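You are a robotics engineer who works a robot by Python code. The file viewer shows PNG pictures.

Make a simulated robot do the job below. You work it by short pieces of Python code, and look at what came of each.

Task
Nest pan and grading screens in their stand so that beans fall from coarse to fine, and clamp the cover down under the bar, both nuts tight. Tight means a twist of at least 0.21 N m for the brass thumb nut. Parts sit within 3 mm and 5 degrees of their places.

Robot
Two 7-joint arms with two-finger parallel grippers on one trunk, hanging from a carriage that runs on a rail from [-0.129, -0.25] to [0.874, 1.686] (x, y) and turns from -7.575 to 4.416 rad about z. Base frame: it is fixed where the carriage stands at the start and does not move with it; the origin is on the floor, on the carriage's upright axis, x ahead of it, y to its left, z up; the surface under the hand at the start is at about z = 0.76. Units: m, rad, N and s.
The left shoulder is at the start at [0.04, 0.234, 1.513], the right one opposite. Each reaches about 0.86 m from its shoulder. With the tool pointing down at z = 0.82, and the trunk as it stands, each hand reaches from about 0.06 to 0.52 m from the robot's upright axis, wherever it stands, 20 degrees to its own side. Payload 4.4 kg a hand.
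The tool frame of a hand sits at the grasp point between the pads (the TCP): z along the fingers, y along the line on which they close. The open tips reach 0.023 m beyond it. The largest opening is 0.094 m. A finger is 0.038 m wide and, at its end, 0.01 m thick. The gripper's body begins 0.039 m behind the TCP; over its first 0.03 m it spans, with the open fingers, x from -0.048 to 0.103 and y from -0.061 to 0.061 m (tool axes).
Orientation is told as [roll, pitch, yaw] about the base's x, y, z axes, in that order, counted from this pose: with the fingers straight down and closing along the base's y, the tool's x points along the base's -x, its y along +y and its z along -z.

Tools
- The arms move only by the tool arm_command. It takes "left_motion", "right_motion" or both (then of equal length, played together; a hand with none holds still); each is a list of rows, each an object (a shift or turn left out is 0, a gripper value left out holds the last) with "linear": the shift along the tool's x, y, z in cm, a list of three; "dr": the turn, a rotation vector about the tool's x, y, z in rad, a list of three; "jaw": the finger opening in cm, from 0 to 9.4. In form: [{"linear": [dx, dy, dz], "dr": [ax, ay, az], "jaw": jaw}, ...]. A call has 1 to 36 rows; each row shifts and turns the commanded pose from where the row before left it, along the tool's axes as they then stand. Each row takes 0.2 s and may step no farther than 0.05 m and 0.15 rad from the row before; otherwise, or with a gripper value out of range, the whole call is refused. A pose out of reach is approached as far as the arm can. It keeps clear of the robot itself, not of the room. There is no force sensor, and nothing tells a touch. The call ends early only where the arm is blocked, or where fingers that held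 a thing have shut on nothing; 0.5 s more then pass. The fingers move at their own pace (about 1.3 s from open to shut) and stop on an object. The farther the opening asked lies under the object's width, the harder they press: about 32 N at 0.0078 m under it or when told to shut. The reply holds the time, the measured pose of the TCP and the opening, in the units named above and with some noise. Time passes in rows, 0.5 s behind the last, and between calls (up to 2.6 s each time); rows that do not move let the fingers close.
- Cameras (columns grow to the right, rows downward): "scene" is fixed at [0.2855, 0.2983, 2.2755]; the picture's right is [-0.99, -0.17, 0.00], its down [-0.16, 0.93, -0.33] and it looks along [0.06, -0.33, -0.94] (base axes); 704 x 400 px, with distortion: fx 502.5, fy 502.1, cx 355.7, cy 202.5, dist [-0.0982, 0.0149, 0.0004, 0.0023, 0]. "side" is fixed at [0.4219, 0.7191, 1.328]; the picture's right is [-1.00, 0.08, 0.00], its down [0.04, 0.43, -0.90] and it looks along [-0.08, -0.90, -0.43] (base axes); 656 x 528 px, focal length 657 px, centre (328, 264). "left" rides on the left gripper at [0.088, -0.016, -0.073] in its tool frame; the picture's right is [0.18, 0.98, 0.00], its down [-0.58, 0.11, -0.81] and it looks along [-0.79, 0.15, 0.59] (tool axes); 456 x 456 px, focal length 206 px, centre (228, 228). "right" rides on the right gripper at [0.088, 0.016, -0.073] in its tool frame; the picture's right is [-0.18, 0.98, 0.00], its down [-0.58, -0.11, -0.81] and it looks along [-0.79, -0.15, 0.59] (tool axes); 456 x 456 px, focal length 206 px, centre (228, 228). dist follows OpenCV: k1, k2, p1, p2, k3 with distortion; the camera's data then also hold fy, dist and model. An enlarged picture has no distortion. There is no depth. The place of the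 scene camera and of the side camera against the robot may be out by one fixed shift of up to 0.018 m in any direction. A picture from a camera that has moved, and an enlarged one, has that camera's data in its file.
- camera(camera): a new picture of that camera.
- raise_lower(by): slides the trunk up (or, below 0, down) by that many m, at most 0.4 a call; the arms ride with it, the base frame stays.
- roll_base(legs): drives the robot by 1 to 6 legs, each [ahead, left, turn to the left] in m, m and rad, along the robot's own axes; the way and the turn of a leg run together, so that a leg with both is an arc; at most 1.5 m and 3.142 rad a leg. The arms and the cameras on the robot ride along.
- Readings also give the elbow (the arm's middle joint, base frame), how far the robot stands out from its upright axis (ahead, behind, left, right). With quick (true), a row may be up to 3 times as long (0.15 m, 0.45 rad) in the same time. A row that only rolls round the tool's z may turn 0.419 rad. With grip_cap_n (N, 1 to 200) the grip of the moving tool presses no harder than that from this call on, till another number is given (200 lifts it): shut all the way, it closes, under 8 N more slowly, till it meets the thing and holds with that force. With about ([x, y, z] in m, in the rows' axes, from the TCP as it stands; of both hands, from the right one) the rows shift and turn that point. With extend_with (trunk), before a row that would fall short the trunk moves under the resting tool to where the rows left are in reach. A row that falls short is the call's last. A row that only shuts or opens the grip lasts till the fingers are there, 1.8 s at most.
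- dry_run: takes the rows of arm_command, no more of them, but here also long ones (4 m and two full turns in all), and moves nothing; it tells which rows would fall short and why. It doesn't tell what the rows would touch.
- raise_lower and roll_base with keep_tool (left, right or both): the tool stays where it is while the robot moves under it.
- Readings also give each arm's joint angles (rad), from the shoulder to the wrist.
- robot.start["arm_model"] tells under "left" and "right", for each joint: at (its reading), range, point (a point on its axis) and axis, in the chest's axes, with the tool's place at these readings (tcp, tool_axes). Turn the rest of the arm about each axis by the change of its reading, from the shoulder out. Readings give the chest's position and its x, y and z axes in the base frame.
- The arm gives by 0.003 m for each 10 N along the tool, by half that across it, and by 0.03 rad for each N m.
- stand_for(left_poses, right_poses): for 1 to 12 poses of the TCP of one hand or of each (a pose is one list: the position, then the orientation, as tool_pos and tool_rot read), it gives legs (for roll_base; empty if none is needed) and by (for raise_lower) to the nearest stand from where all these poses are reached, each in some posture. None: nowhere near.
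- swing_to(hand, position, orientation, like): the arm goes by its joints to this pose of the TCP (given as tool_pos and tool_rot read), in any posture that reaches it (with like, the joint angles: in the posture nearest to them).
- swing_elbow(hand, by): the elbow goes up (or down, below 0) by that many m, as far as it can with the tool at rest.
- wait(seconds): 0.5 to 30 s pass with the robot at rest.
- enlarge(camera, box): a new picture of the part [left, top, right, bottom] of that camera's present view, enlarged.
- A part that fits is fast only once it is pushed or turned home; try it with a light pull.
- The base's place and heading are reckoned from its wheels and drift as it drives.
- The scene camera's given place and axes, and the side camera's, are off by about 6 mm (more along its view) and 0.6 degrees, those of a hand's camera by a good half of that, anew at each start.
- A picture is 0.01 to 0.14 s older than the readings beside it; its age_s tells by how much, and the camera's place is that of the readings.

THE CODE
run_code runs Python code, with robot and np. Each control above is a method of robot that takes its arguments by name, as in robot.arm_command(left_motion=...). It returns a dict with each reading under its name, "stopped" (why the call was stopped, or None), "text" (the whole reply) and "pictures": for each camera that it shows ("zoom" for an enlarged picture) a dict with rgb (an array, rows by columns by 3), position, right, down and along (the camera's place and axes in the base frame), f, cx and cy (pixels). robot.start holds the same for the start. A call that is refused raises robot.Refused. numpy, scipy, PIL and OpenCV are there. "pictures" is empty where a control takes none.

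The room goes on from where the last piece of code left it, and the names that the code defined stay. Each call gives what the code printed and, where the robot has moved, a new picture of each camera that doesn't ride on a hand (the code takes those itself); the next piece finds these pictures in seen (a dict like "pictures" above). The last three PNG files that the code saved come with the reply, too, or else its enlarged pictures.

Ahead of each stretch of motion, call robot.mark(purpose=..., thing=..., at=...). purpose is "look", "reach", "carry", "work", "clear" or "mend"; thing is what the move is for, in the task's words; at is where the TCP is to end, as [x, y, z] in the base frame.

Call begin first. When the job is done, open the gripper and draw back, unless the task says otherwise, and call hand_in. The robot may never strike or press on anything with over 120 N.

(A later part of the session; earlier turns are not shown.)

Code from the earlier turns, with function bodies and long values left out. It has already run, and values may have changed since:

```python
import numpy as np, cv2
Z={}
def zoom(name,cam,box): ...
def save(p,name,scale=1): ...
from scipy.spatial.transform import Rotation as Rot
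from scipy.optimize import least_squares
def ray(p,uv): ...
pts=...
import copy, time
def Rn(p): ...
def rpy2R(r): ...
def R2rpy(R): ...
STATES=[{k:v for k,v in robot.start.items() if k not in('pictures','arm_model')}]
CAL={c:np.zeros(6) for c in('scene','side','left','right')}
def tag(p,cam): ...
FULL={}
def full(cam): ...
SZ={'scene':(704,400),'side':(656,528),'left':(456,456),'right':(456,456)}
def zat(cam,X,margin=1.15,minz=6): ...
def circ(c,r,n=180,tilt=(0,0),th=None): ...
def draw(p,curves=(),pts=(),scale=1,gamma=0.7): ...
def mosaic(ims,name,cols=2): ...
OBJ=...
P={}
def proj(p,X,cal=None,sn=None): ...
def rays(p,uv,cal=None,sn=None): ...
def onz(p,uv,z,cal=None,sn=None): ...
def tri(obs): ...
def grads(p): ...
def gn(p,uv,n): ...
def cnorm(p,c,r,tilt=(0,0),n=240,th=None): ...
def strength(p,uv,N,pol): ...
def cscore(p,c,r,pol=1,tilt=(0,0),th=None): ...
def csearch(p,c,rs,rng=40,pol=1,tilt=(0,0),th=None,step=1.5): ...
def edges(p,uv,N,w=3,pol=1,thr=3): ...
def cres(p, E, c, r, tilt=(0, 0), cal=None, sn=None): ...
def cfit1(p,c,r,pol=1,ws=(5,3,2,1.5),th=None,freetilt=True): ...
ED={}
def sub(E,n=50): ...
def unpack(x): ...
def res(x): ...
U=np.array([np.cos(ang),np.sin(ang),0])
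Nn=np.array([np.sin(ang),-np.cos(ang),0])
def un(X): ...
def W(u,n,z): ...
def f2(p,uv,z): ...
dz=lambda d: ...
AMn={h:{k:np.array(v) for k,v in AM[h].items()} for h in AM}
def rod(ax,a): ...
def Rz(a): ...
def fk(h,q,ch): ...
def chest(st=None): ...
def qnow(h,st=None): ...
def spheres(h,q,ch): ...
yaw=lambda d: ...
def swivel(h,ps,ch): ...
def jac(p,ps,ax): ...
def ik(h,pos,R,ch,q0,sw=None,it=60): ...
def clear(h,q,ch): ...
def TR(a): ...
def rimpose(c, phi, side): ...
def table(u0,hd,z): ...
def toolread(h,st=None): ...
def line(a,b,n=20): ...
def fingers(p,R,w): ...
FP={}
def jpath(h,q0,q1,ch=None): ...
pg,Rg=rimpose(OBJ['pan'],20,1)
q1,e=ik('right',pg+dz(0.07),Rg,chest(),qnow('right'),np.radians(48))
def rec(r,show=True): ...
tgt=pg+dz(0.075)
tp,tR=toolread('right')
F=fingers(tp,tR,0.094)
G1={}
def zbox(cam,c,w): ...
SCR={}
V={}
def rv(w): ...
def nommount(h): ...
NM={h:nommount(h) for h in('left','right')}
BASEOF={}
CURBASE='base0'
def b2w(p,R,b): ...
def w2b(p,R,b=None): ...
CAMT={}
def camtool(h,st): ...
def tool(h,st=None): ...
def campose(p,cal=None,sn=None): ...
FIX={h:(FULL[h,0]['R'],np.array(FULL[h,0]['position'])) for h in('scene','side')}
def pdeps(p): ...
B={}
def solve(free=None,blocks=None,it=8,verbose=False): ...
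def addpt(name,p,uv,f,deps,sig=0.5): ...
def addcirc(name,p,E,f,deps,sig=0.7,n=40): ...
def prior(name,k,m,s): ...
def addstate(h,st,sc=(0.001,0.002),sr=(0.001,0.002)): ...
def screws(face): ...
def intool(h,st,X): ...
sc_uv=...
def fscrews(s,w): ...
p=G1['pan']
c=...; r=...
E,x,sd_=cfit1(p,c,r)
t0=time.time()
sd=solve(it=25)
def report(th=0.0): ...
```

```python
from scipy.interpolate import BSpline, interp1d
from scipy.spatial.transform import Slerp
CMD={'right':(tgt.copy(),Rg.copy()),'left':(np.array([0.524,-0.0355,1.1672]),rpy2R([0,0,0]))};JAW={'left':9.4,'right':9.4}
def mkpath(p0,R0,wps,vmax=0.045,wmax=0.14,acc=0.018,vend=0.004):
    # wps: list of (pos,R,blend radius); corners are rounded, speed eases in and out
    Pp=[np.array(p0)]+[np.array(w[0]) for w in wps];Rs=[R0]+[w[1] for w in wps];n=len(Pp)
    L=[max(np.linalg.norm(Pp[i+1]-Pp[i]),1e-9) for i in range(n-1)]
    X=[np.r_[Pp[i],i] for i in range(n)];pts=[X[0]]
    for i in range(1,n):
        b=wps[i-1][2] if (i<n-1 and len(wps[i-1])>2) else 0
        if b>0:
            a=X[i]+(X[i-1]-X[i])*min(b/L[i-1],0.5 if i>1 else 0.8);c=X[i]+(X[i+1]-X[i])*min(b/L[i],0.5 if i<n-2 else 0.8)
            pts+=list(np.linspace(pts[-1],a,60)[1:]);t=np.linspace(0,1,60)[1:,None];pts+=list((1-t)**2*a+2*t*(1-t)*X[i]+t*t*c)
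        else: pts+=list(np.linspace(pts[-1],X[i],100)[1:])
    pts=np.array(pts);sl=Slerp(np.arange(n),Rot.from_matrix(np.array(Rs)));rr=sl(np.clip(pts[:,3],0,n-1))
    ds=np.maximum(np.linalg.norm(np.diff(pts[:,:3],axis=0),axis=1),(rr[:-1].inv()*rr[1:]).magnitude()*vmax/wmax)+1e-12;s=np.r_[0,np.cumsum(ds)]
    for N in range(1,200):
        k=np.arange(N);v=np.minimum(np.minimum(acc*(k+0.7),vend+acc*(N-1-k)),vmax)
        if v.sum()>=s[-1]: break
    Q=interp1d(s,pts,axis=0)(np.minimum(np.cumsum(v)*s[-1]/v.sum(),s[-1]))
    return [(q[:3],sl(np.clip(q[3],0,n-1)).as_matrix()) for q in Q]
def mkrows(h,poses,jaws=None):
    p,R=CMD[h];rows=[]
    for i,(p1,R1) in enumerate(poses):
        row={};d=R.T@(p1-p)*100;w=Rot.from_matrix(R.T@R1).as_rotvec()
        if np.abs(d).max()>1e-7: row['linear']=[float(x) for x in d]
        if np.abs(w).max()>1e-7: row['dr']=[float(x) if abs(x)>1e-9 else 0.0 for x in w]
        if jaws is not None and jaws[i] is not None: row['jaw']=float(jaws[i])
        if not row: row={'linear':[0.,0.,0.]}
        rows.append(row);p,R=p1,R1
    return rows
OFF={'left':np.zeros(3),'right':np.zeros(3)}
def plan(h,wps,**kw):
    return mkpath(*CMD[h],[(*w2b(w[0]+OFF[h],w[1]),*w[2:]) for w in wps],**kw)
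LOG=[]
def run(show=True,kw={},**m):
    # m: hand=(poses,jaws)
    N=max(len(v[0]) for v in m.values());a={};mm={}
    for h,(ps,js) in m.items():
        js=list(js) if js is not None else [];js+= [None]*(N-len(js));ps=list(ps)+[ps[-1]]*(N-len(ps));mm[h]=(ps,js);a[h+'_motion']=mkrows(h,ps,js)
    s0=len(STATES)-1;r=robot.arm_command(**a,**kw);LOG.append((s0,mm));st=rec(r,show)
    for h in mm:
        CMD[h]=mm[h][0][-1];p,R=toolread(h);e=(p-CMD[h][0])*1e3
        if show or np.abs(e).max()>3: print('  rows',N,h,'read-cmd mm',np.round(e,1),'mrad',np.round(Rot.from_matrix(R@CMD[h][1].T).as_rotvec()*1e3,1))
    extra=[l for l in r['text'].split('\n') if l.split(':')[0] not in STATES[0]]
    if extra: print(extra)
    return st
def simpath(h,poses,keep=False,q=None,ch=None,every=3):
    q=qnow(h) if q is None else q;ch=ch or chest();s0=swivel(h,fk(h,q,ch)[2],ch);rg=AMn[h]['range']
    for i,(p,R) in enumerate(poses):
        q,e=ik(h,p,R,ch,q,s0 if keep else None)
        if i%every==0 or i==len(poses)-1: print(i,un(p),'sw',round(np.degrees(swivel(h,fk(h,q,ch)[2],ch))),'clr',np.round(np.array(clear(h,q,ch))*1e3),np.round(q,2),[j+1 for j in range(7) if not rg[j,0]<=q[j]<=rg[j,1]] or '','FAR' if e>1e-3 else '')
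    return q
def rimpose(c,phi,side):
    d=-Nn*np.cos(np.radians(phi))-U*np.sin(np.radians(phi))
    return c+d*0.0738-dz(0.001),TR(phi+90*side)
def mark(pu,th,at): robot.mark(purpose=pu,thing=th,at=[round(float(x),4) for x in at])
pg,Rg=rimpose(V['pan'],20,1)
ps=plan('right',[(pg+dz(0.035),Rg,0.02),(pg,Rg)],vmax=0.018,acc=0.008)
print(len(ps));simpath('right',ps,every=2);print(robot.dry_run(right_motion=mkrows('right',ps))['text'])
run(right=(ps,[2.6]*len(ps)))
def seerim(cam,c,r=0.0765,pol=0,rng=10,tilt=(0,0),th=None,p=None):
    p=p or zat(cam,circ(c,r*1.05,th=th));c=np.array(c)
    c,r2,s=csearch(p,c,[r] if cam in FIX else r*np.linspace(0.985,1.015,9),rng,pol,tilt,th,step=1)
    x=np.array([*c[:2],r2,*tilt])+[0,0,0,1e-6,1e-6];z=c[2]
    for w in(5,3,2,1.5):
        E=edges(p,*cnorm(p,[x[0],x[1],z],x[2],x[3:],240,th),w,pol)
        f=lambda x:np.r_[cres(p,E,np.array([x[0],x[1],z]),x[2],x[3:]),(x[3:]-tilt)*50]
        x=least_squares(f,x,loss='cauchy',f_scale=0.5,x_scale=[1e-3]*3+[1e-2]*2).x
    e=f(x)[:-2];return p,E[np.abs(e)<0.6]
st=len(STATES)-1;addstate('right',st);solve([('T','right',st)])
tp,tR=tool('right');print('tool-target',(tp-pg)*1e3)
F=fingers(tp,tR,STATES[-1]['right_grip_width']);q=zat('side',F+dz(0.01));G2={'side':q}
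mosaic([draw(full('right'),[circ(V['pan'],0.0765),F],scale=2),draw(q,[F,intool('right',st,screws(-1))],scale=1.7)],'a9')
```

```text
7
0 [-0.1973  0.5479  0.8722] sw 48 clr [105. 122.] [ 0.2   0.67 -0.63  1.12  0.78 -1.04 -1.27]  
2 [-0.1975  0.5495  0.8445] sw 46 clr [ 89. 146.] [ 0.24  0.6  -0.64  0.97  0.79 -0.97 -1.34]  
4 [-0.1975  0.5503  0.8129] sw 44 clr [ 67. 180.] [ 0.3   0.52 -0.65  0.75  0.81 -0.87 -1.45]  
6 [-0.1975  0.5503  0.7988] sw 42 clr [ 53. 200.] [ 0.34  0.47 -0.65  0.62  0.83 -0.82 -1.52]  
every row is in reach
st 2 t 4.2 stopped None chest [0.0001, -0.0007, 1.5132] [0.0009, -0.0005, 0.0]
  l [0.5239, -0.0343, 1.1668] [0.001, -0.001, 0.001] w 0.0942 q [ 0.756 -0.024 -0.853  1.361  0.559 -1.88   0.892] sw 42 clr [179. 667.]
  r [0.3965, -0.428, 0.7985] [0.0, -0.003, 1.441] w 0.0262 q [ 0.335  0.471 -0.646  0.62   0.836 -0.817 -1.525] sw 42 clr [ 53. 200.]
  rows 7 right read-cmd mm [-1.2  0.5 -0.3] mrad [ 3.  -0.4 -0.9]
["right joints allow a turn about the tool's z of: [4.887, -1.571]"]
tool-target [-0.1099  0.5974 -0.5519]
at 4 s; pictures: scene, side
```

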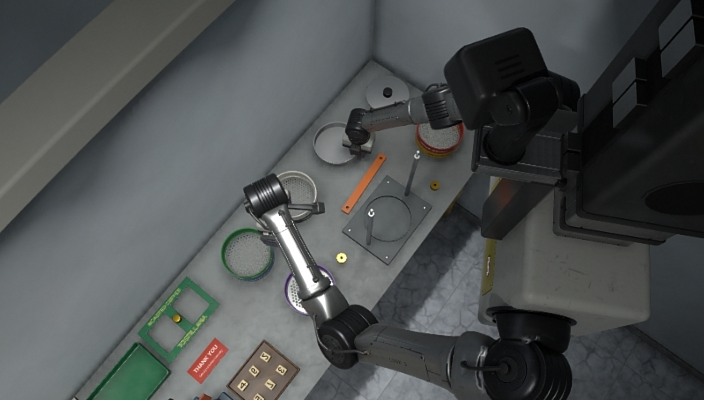

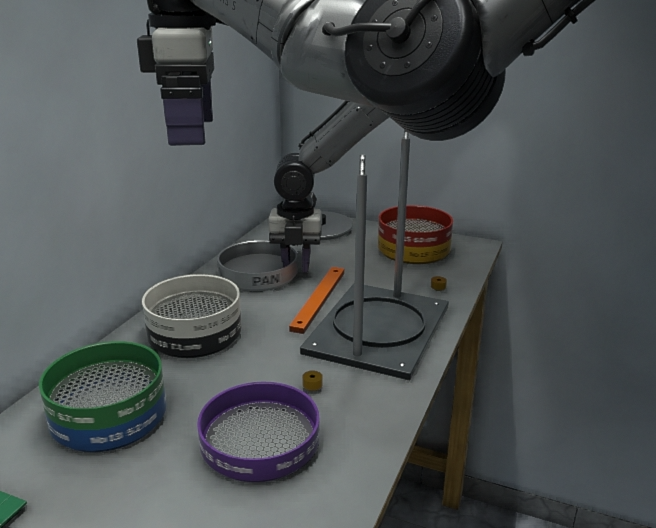

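View /workdir/runs/start0/a9.png

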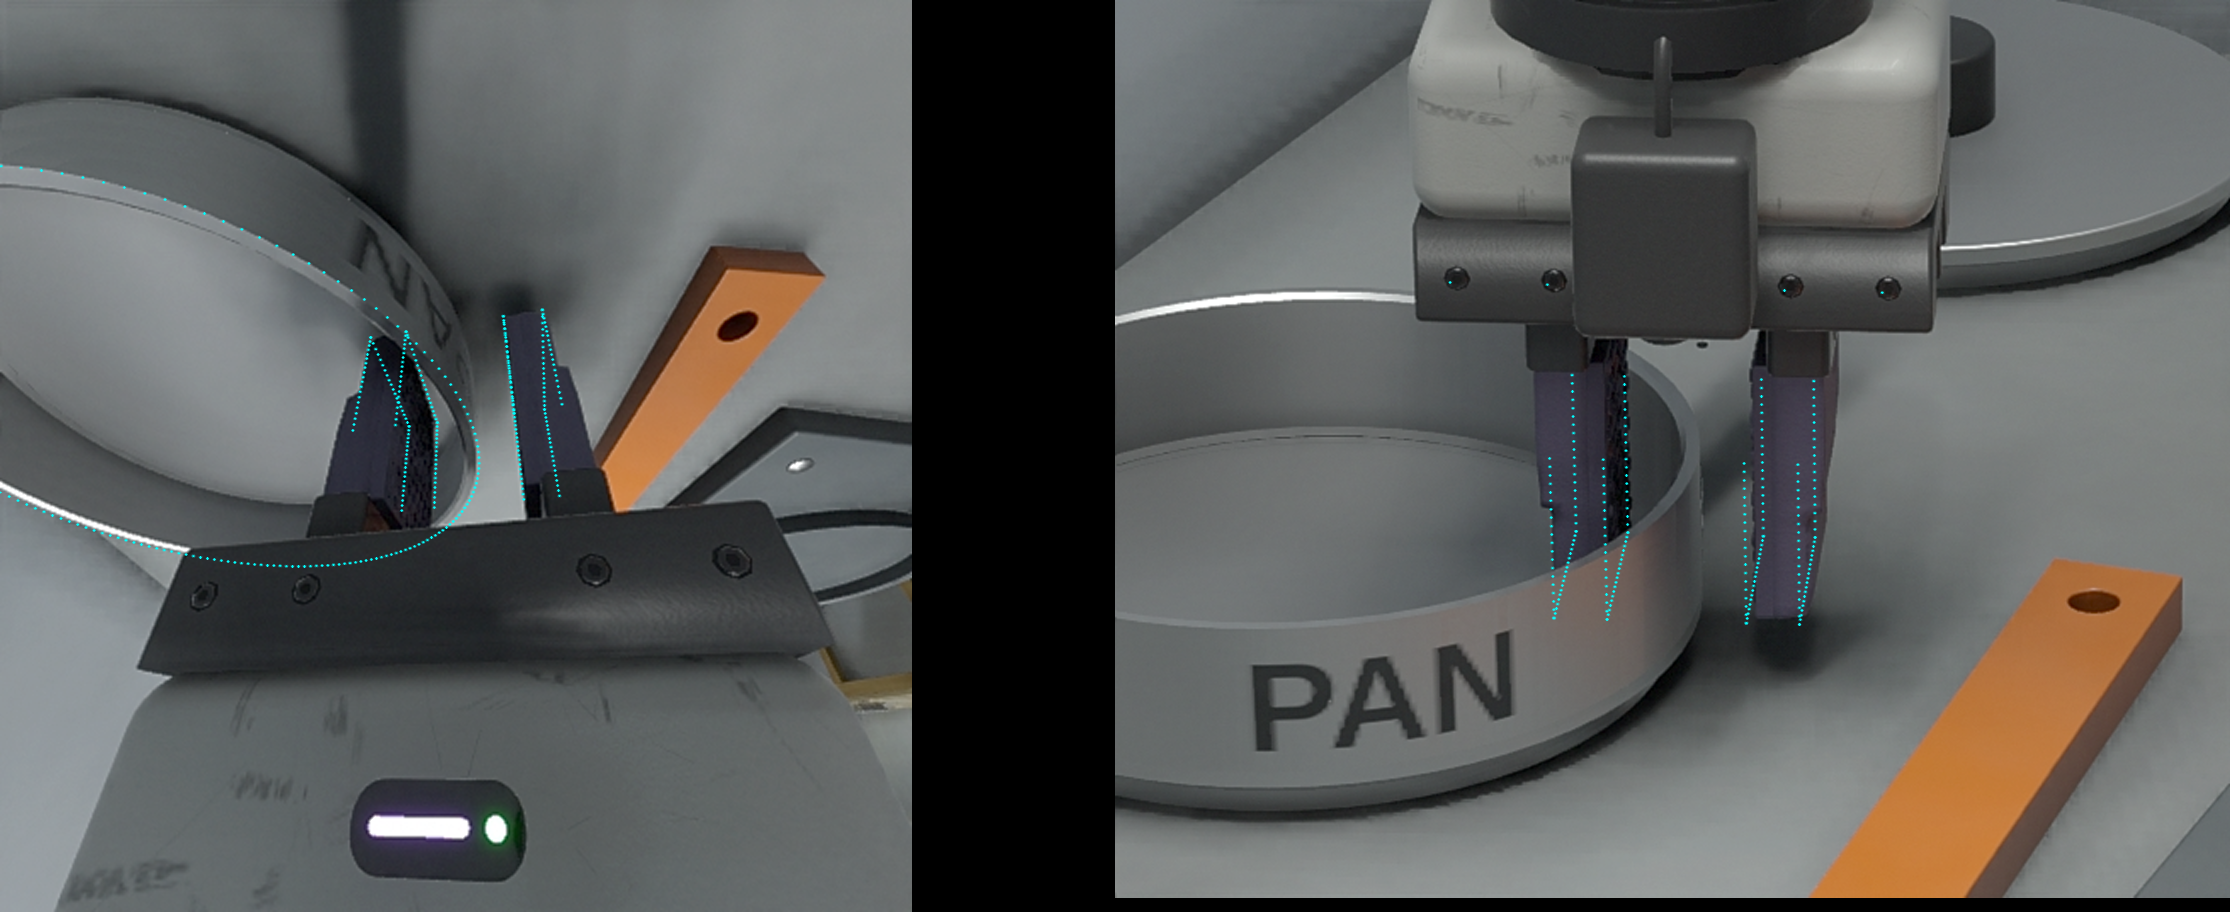

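```python
p,E=seerim('right',V['pan'],pol=1);addcirc(('c',2,'right','pan'),p,E,lambda:(V['pan'],V['R'][0]),['pan','R']);sd=solve();print(len(E),(tool('right')[0]-pg)*1e3,np.round(B['state','right',2][0](),2));report(0.9)
g=V['ring'].copy()
def heldclear(poses,off,r=0.0765,h=0.04):
    o=[]
    for p,R in poses:
        p,R=b2w(p,R,CURBASE);c=p+R@off;o.append(min(np.linalg.norm(c[:2]-V[k][:2])-r-0.008 for k in('rod1','rod2')))
    return np.round(np.array(o)*1e3).astype(int)
RODS=[V['rod1'][:2],V['rod2'][:2]]
gz=lambda z:np.array([g[0],g[1],z])
wps=[(pg+dz(0.06),Rg,0.045),(*rimpose(gz(1.05)+Nn*0.19,0,1),0.09),(*rimpose(gz(1.085),0,1),0.045),(*rimpose(g+dz(0.032+0.020),0,1),)]
ps=plan('right',wps,vmax=0.04);print(len(ps));simpath('right',ps,every=1);print(heldclear(ps,[0,-0.0738,0]));print(robot.dry_run(right_motion=mkrows('right',ps))['text'])
```

```text
34 [-0.6647  0.5801  0.2572] [-1.69 -0.1   1.03 -0.39  0.66  0.27  0.58  0.06  0.59 -0.22 -0.61 -0.3 ]
{('c', 0, 'side', 'pan'): 1.97, ('c', 1, 'right', 'pan'): 1.24}
21
0 [-0.1975  0.5503  0.8108] sw 44 clr [ 65. 182.] [ 0.3   0.51 -0.65  0.73  0.81 -0.86 -1.46]  
1 [-0.1954  0.5487  0.8398] sw 46 clr [ 85. 150.] [ 0.25  0.59 -0.65  0.94  0.79 -0.96 -1.35]  
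2 [-0.1845  0.5404  0.8752] sw 49 clr [ 95. 123.] [ 0.2   0.66 -0.64  1.16  0.76 -1.06 -1.2 ]  
3 [-0.1659  0.5264  0.9054] sw 50 clr [ 89. 108.] [ 0.16  0.69 -0.62  1.34  0.72 -1.15 -1.03]  
4 [-0.1462  0.5114  0.9344] sw 50 clr [82. 99.] [ 0.13  0.71 -0.6   1.49  0.69 -1.24 -0.89]  
5 [-0.1265  0.4965  0.9635] sw 50 clr [76. 95.] [ 0.11  0.72 -0.59  1.62  0.67 -1.34 -0.76]  
6 [-0.107   0.481   0.9923] sw 50 clr [74. 94.] [ 0.1   0.71 -0.58  1.74  0.65 -1.43 -0.64]  
7 [-0.09    0.4598  1.019 ] sw 50 clr [73. 95.] [ 0.09  0.7  -0.57  1.86  0.63 -1.53 -0.52]  
8 [-0.0775  0.4315  1.0409] sw 49 clr [53. 95.] [ 0.06  0.69 -0.57  1.98  0.6  -1.61 -0.4 ]  
9 [-0.0704  0.3975  1.0566] sw 50 clr [33. 92.] [ 0.02  0.68 -0.59  2.09  0.57 -1.67 -0.33]  
10 [-0.0685  0.3607  1.0659] sw 50 clr [24. 87.] [-0.03  0.68 -0.61  2.19  0.52 -1.71 -0.27]  
11 [-0.0685  0.3232  1.0728] sw 51 clr [36. 83.] [-0.09  0.67 -0.65  2.28  0.46 -1.74 -0.21]  
12 [-0.0685  0.2855  1.0762] sw 52 clr [62. 80.] [-0.14  0.65 -0.7   2.34  0.39 -1.77 -0.16]  
13 [-0.0685  0.2632  1.0487] sw 54 clr [66. 78.] [-0.19  0.64 -0.75  2.3   0.31 -1.69 -0.15]  
14 [-0.0685  0.2626  1.0106] sw 54 clr [61. 80.] [-0.2   0.62 -0.77  2.18  0.28 -1.58 -0.17]  
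15 [-0.0685  0.2626  0.9724] sw 54 clr [58. 86.] [-0.21  0.6  -0.79  2.06  0.25 -1.48 -0.19]  
16 [-0.0685  0.2626  0.9343] sw 54 clr [49. 95.] [-0.2   0.57 -0.8   1.94  0.23 -1.38 -0.21]  
17 [-0.0685  0.2626  0.8962] sw 54 clr [ 48. 107.] [-0.19  0.54 -0.82  1.8   0.22 -1.28 -0.23]  
18 [-0.0685  0.2626  0.858 ] sw 53 clr [ 50. 122.] [-0.17  0.49 -0.83  1.65  0.21 -1.18 -0.25]  
19 [-0.0685  0.2626  0.8371] sw 53 clr [ 51. 132.] [-0.16  0.47 -0.84  1.57  0.2  -1.12 -0.27]  
20 [-0.0685  0.2626  0.8332] sw 53 clr [ 51. 134.] [-0.15  0.46 -0.84  1.55  0.2  -1.11 -0.27]  
[199 197 189 178 166 155 145 130 108  84  57  34  20  18  18  18  18  18  18  18  18]
every row is in reach
at 4 s; pictures: scene, side, 092_zoom.png
```

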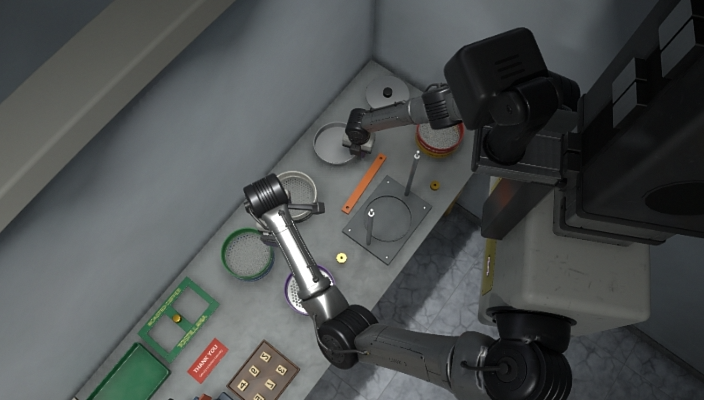

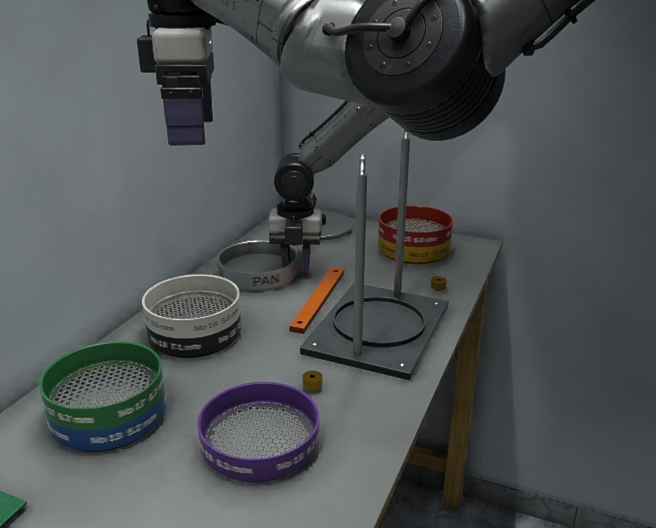

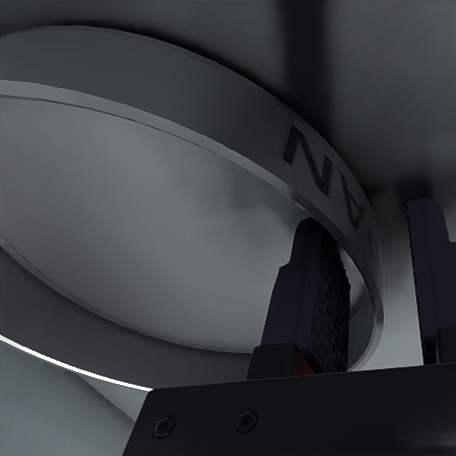

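```python
def grip(h,j,show=True,**kw): JAW[h]=j;return run(show=show,kw=kw,**{h:([CMD[h]],[j])})
grip('right',0)
mark('carry','pan',rimpose(g+dz(0.032),0,1)[0])
run(right=(plan('right',[(pg+dz(0.035),Rg)],acc=0.01),None))
def newpose(h):
    st=len(STATES)-1
    if ('state',h,st) not in B: addstate(h,st,sc=(0.0015,0.002),sr=(0.0008,0.002));solve([('T',h,st)])
    return st
st=newpose('right');tp,tR=tool('right');c=tp+tR@[0,-0.0738,-0.001]
ims=[];V['held']=np.r_[c,1e-6,1e-6];keys=[]
for cam in('scene','side','right'):
    p,E=seerim(cam,c,pol=1,rng=14);ims.append(draw(p,[circ(c,0.0765,60)],E,scale=1.3));print(cam,len(E))
    if cam in FIX: addcirc(('held',cam),p,E,lambda:(V['held'][:3],V['R'][0],V['held'][3:]),['held'],n=100);keys.append(('held',cam))
sd=solve(['held'],keys);print((V['held'][:3]-c)*1e3,np.degrees(V['held'][3:]),sd,[B[k][0]().std() for k in keys])
for k in keys: del B[k]
mosaic(ims,'a10')
```

```text
st 3 t 5.2 stopped None chest [0.0001, -0.0007, 1.5132] [0.0009, -0.0005, 0.0]
  l [0.5239, -0.0343, 1.1668] [0.001, -0.001, 0.001] w 0.0942 q [ 0.756 -0.024 -0.853  1.361  0.559 -1.88   0.892] sw 42 clr [178. 667.]
  r [0.3966, -0.4281, 0.7986] [0.0, -0.003, 1.441] w 0.005 q [ 0.335  0.471 -0.646  0.618  0.836 -0.817 -1.524] sw 42 clr [ 53. 200.]
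  rows 1 right read-cmd mm [-1.1  0.4 -0.2] mrad [ 3.  -0.4 -0.9]
["right joints allow a turn about the tool's z of: [4.887, -1.571]"]
st 4 t 6.5 stopped None chest [0.0, -0.0006, 1.5132] [0.0009, -0.0005, 0.0]
  l [0.5237, -0.0341, 1.1666] [0.001, -0.001, 0.001] w 0.0942 q [ 0.756 -0.024 -0.853  1.361  0.559 -1.88   0.892] sw 42 clr [178. 668.]
  r [0.3965, -0.4286, 0.834] [0.003, -0.002, 1.441] w 0.005 q [ 0.26   0.576 -0.642  0.894  0.799 -0.937 -1.382] sw 45 clr [ 81. 156.]
  rows 4 right read-cmd mm [-1.2 -0.1  0.2] mrad [ 2.4  2.7 -0.9]
["right joints allow a turn about the tool's z of: [5.411, -1.745]"]
scene 172
side 114
right 39
[-0.2777 -0.0902 -1.1941] [0.4209 0.1865] {'held': array([0.    , 0.0001, 0.    , 0.0004, 0.0008])} [np.float64(0.28097180959304446), np.float64(0.5329620113118361)]
at 6 s; pictures: scene, side, a10.png
```

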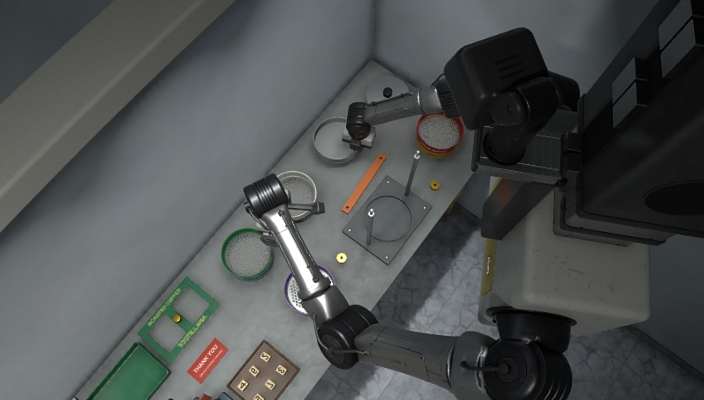

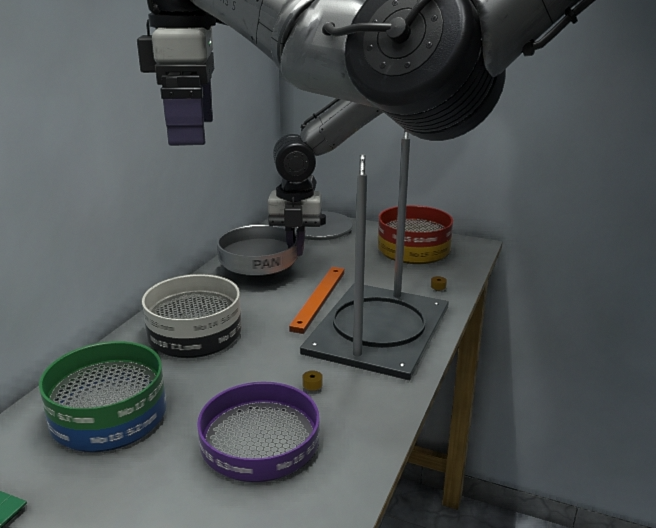

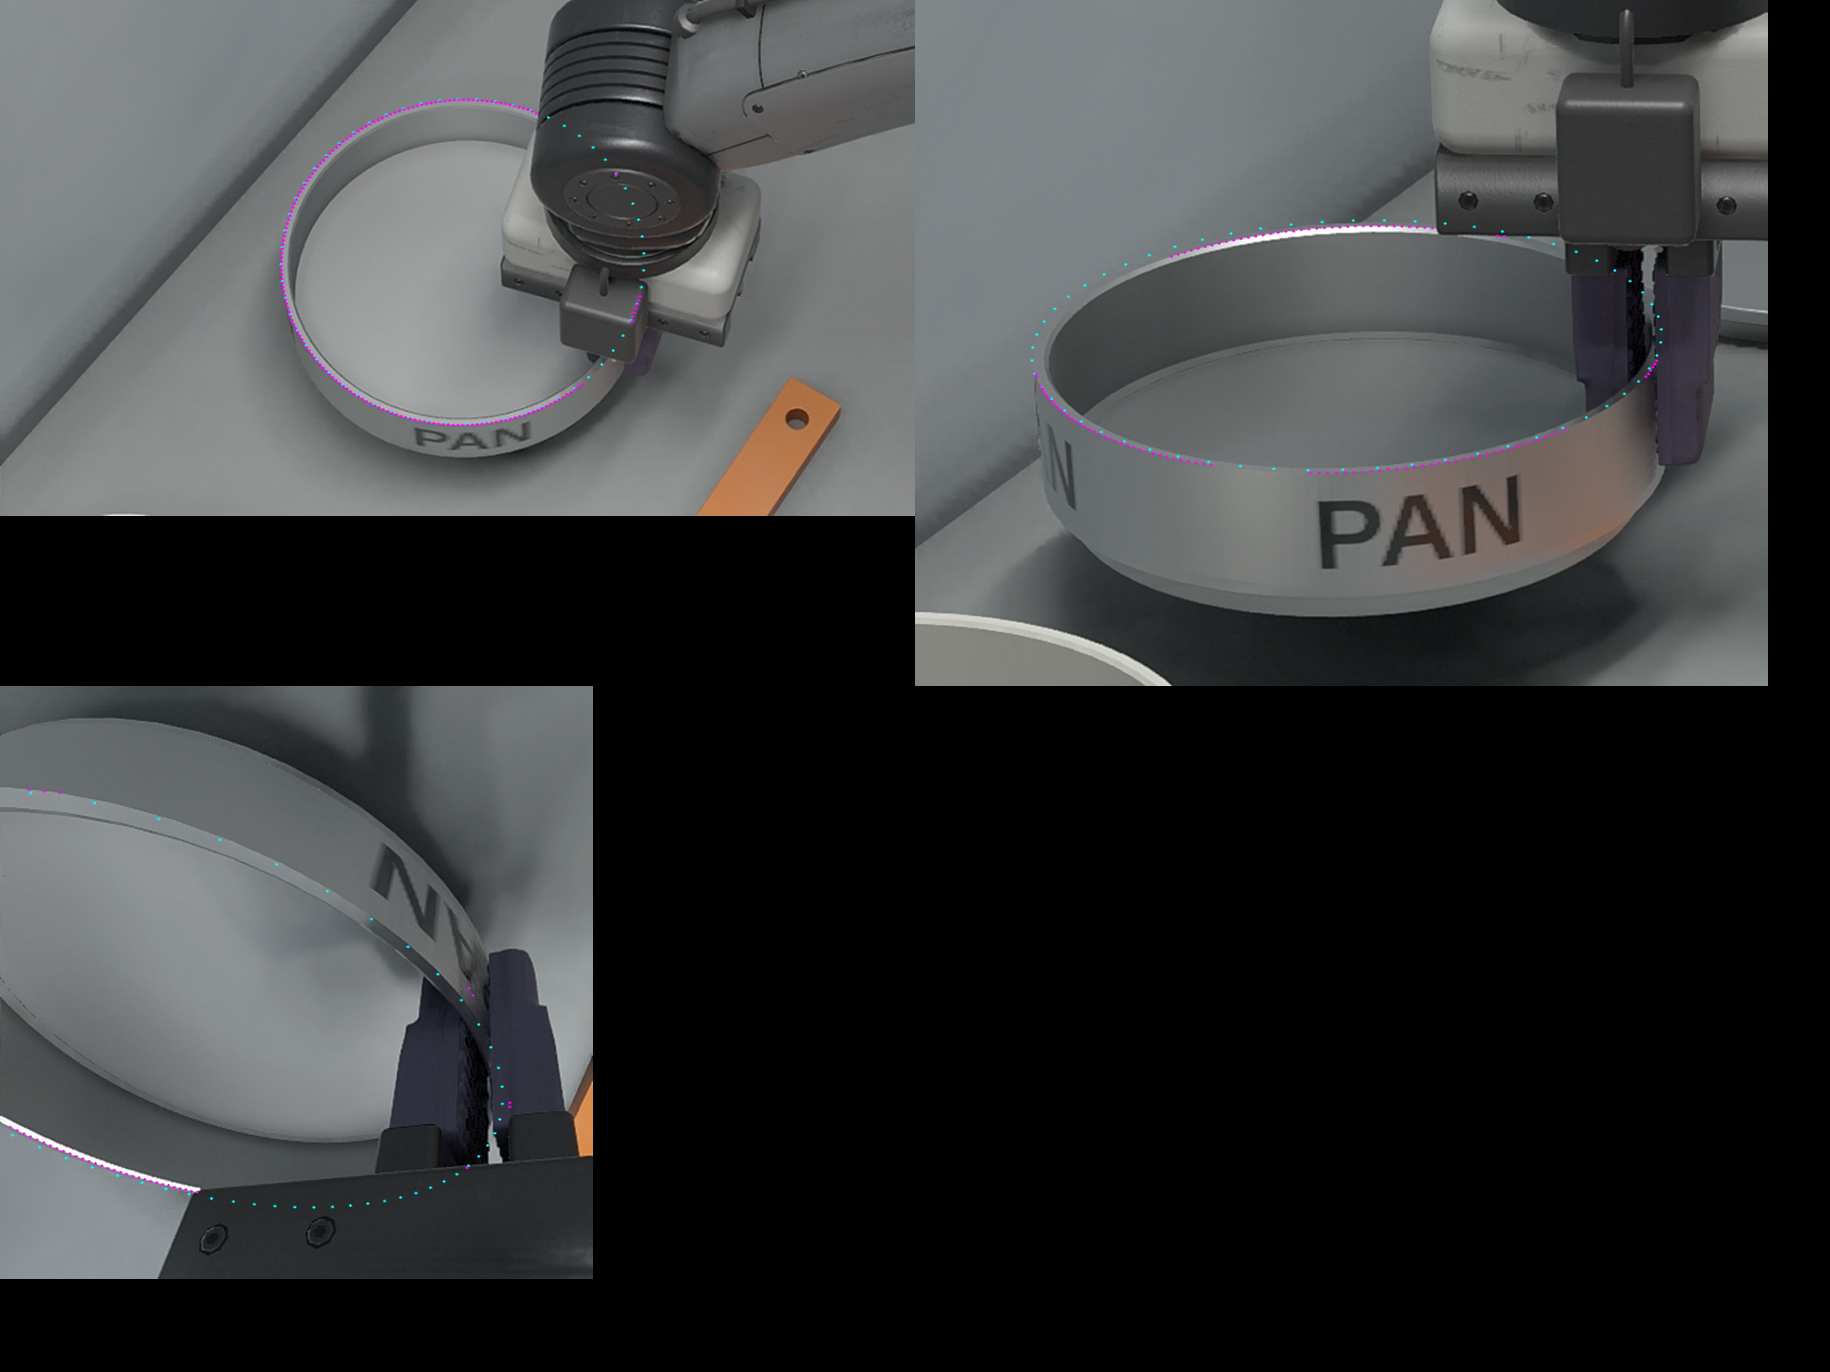

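```python
del B['c',2,'right','pan'];del B['c',0,'side','pan'];sd=solve();g=V['ring'].copy();print(g,V['pan'])
wps=[(pg+dz(0.09),Rg,0.045),(*rimpose(gz(1.07)+Nn*0.19,0,1),0.09),(*rimpose(gz(1.095),0,1),0.05),(*rimpose(g+dz(0.032+0.018),0,1),)]
ps=plan('right',wps,vmax=0.035,acc=0.012);print(len(ps),heldclear(ps,[0,-0.0738,0]).min());print(robot.dry_run(right_motion=mkrows('right',ps))['text'])
run(right=(ps,None))
def fitrim(c,cams=('scene','side'),pol=0,name=None,rng=14,r=None,scale=1.3,tiltprior=0.02):
    r=r or V['R'][0];ims=[];V['held']=np.r_[c,1e-6,1e-6];keys=['heldp'];prior('heldp','held',V['held'].copy(),[0.004]*3+[tiltprior]*2);pp={}
    for cam in cams:
        p,E=seerim(cam,c,r,pol=pol,rng=rng);pp[cam]=(p,E)
        addcirc(('held',cam),p,E,lambda:(V['held'][:3],r,V['held'][3:]),['held'],n=100);keys.append(('held',cam))
    sd=solve(['held'],keys);x=V['held'].copy()
    print('rim',x[:3],'-guess(u,n,z) mm',np.round(un(x[:3]-c)*1e3,2),'tilt about u,n deg',np.round(np.degrees(un([*x[3:],0]))[:2],2),'sd',np.round(sd['held']*1e3,2),[(k[1],len(pp[k[1]][1]),round(float(B[k][0]().std()),2)) for k in keys[1:]])
    for k in keys: del B[k]
    if name: mosaic([draw(p,[circ(x[:3],r,40,x[3:])],E,scale=scale) for p,E in pp.values()],name)
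    return x,pp
st=newpose('right');tp,tR=tool('right');c=tp+tR@[0,-0.0738,0.0]
x,pp=fitrim(c,pol=1,name='a11');print('off ring',un(x[:3]-g)*1e3)
```

```text
[ 0.2671 -0.2156  0.7828] [ 0.471  -0.4379  0.7995]
24 18
every row is in reach
st 5 t 11.7 stopped None chest [0.0, -0.0006, 1.5127] [0.0009, -0.0005, 0.0]
  l [0.5238, -0.0341, 1.1667] [0.001, -0.001, 0.001] w 0.0942 q [ 0.756 -0.024 -0.853  1.363  0.559 -1.88   0.892] sw 42 clr [178. 667.]
  r [0.2032, -0.181, 0.8318] [-0.001, -0.002, 1.094] w 0.005 q [-0.14   0.468 -0.855  1.545  0.211 -1.1   -0.258] sw 54 clr [ 49. 135.]
  rows 24 right read-cmd mm [ 1.6  0.6 -0. ] mrad [ 1.3 -1.8  1.2]
["right joints allow a turn about the tool's z of: [2.443, -4.014]"]
rim [ 0.2682 -0.2147  0.8328] -guess(u,n,z) mm [-0.24 -0.51  1.01] tilt about u,n deg [0.08 0.47] sd [0.03 0.06 0.05 0.48 0.74] [('scene', 154, 0.51), ('side', 116, 0.85)]
off ring [ 1.2427  0.5277 49.9423]
at 12 s; pictures: scene, side, a11.png
```

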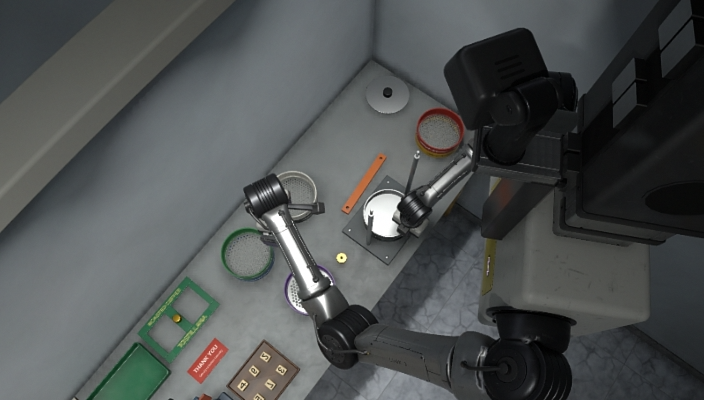

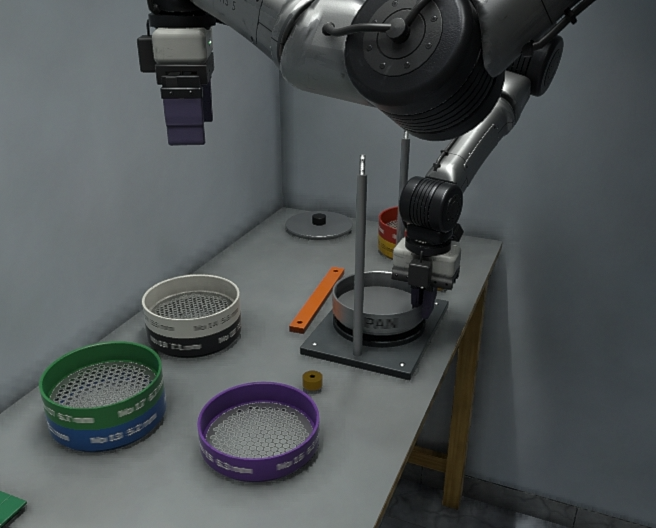

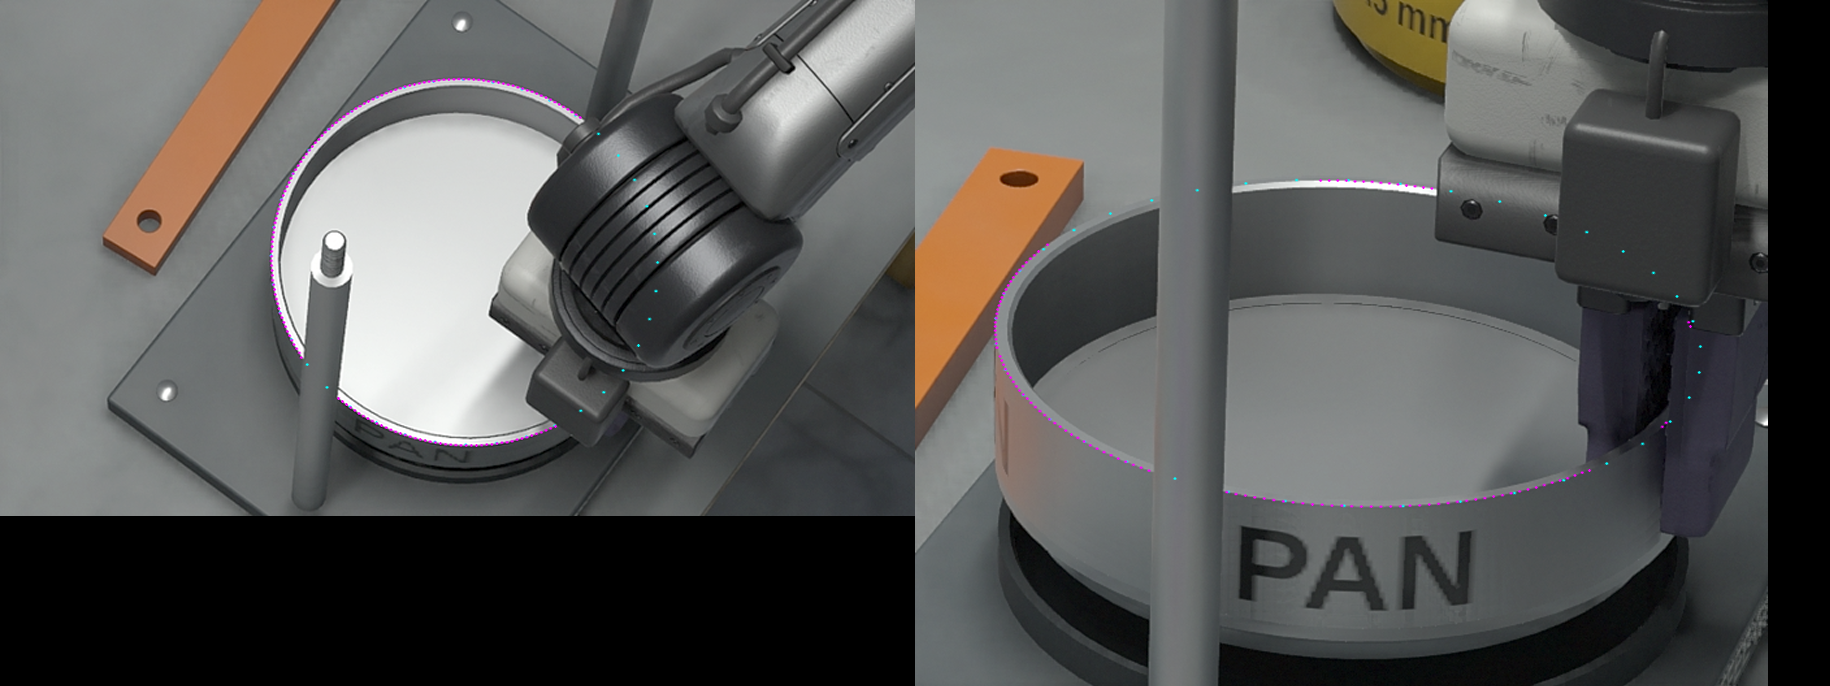

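```python
def relplan(h,ds,**kw):
    p,R=CMD[h];Q=Rz(V[CURBASE][2]).T
    return mkpath(p,R,[(p+Q@np.array(d[0]),R,*d[1:]) for d in ds],**kw)
def seat(h,x,target,over=0.0003):
    d=target-x[:3];d[2]-=over
    return run(**{h:(relplan(h,[([d[0],d[1],min(d[2]+0.011,-0.002)],0.002),(d,)],vmax=0.006,acc=0.005,vend=0.002),None)})
seat('right',x,g+dz(0.032))
x,pp=fitrim(g+dz(0.032),pol=1,name='a12')
```

```text
st 6 t 12.9 stopped None chest [0.0001, -0.0007, 1.5128] [0.0009, -0.0005, 0.0]
  l [0.5239, -0.0344, 1.1668] [0.001, -0.001, 0.001] w 0.0942 q [ 0.756 -0.024 -0.853  1.363  0.559 -1.88   0.892] sw 42 clr [178. 667.]
  r [0.2014, -0.1819, 0.8136] [-0.004, -0.002, 1.096] w 0.005 q [-0.131  0.443 -0.862  1.466  0.202 -1.045 -0.265] sw 54 clr [ 51. 143.]
  rows 5 right read-cmd mm [0.9 0.6 0. ] mrad [-0.1 -4.5  3.2]
["right joints allow a turn about the tool's z of: [2.618, -4.014]"]
rim [ 0.2662 -0.2152  0.8145] -guess(u,n,z) mm [-0.08 -1.02 -0.32] tilt about u,n deg [0.03 0.53] sd [0.05 0.06 0.05 0.4  0.92] [('scene', 154, 0.3), ('side', 103, 0.49)]
at 13 s; pictures: scene, side, a12.png
```

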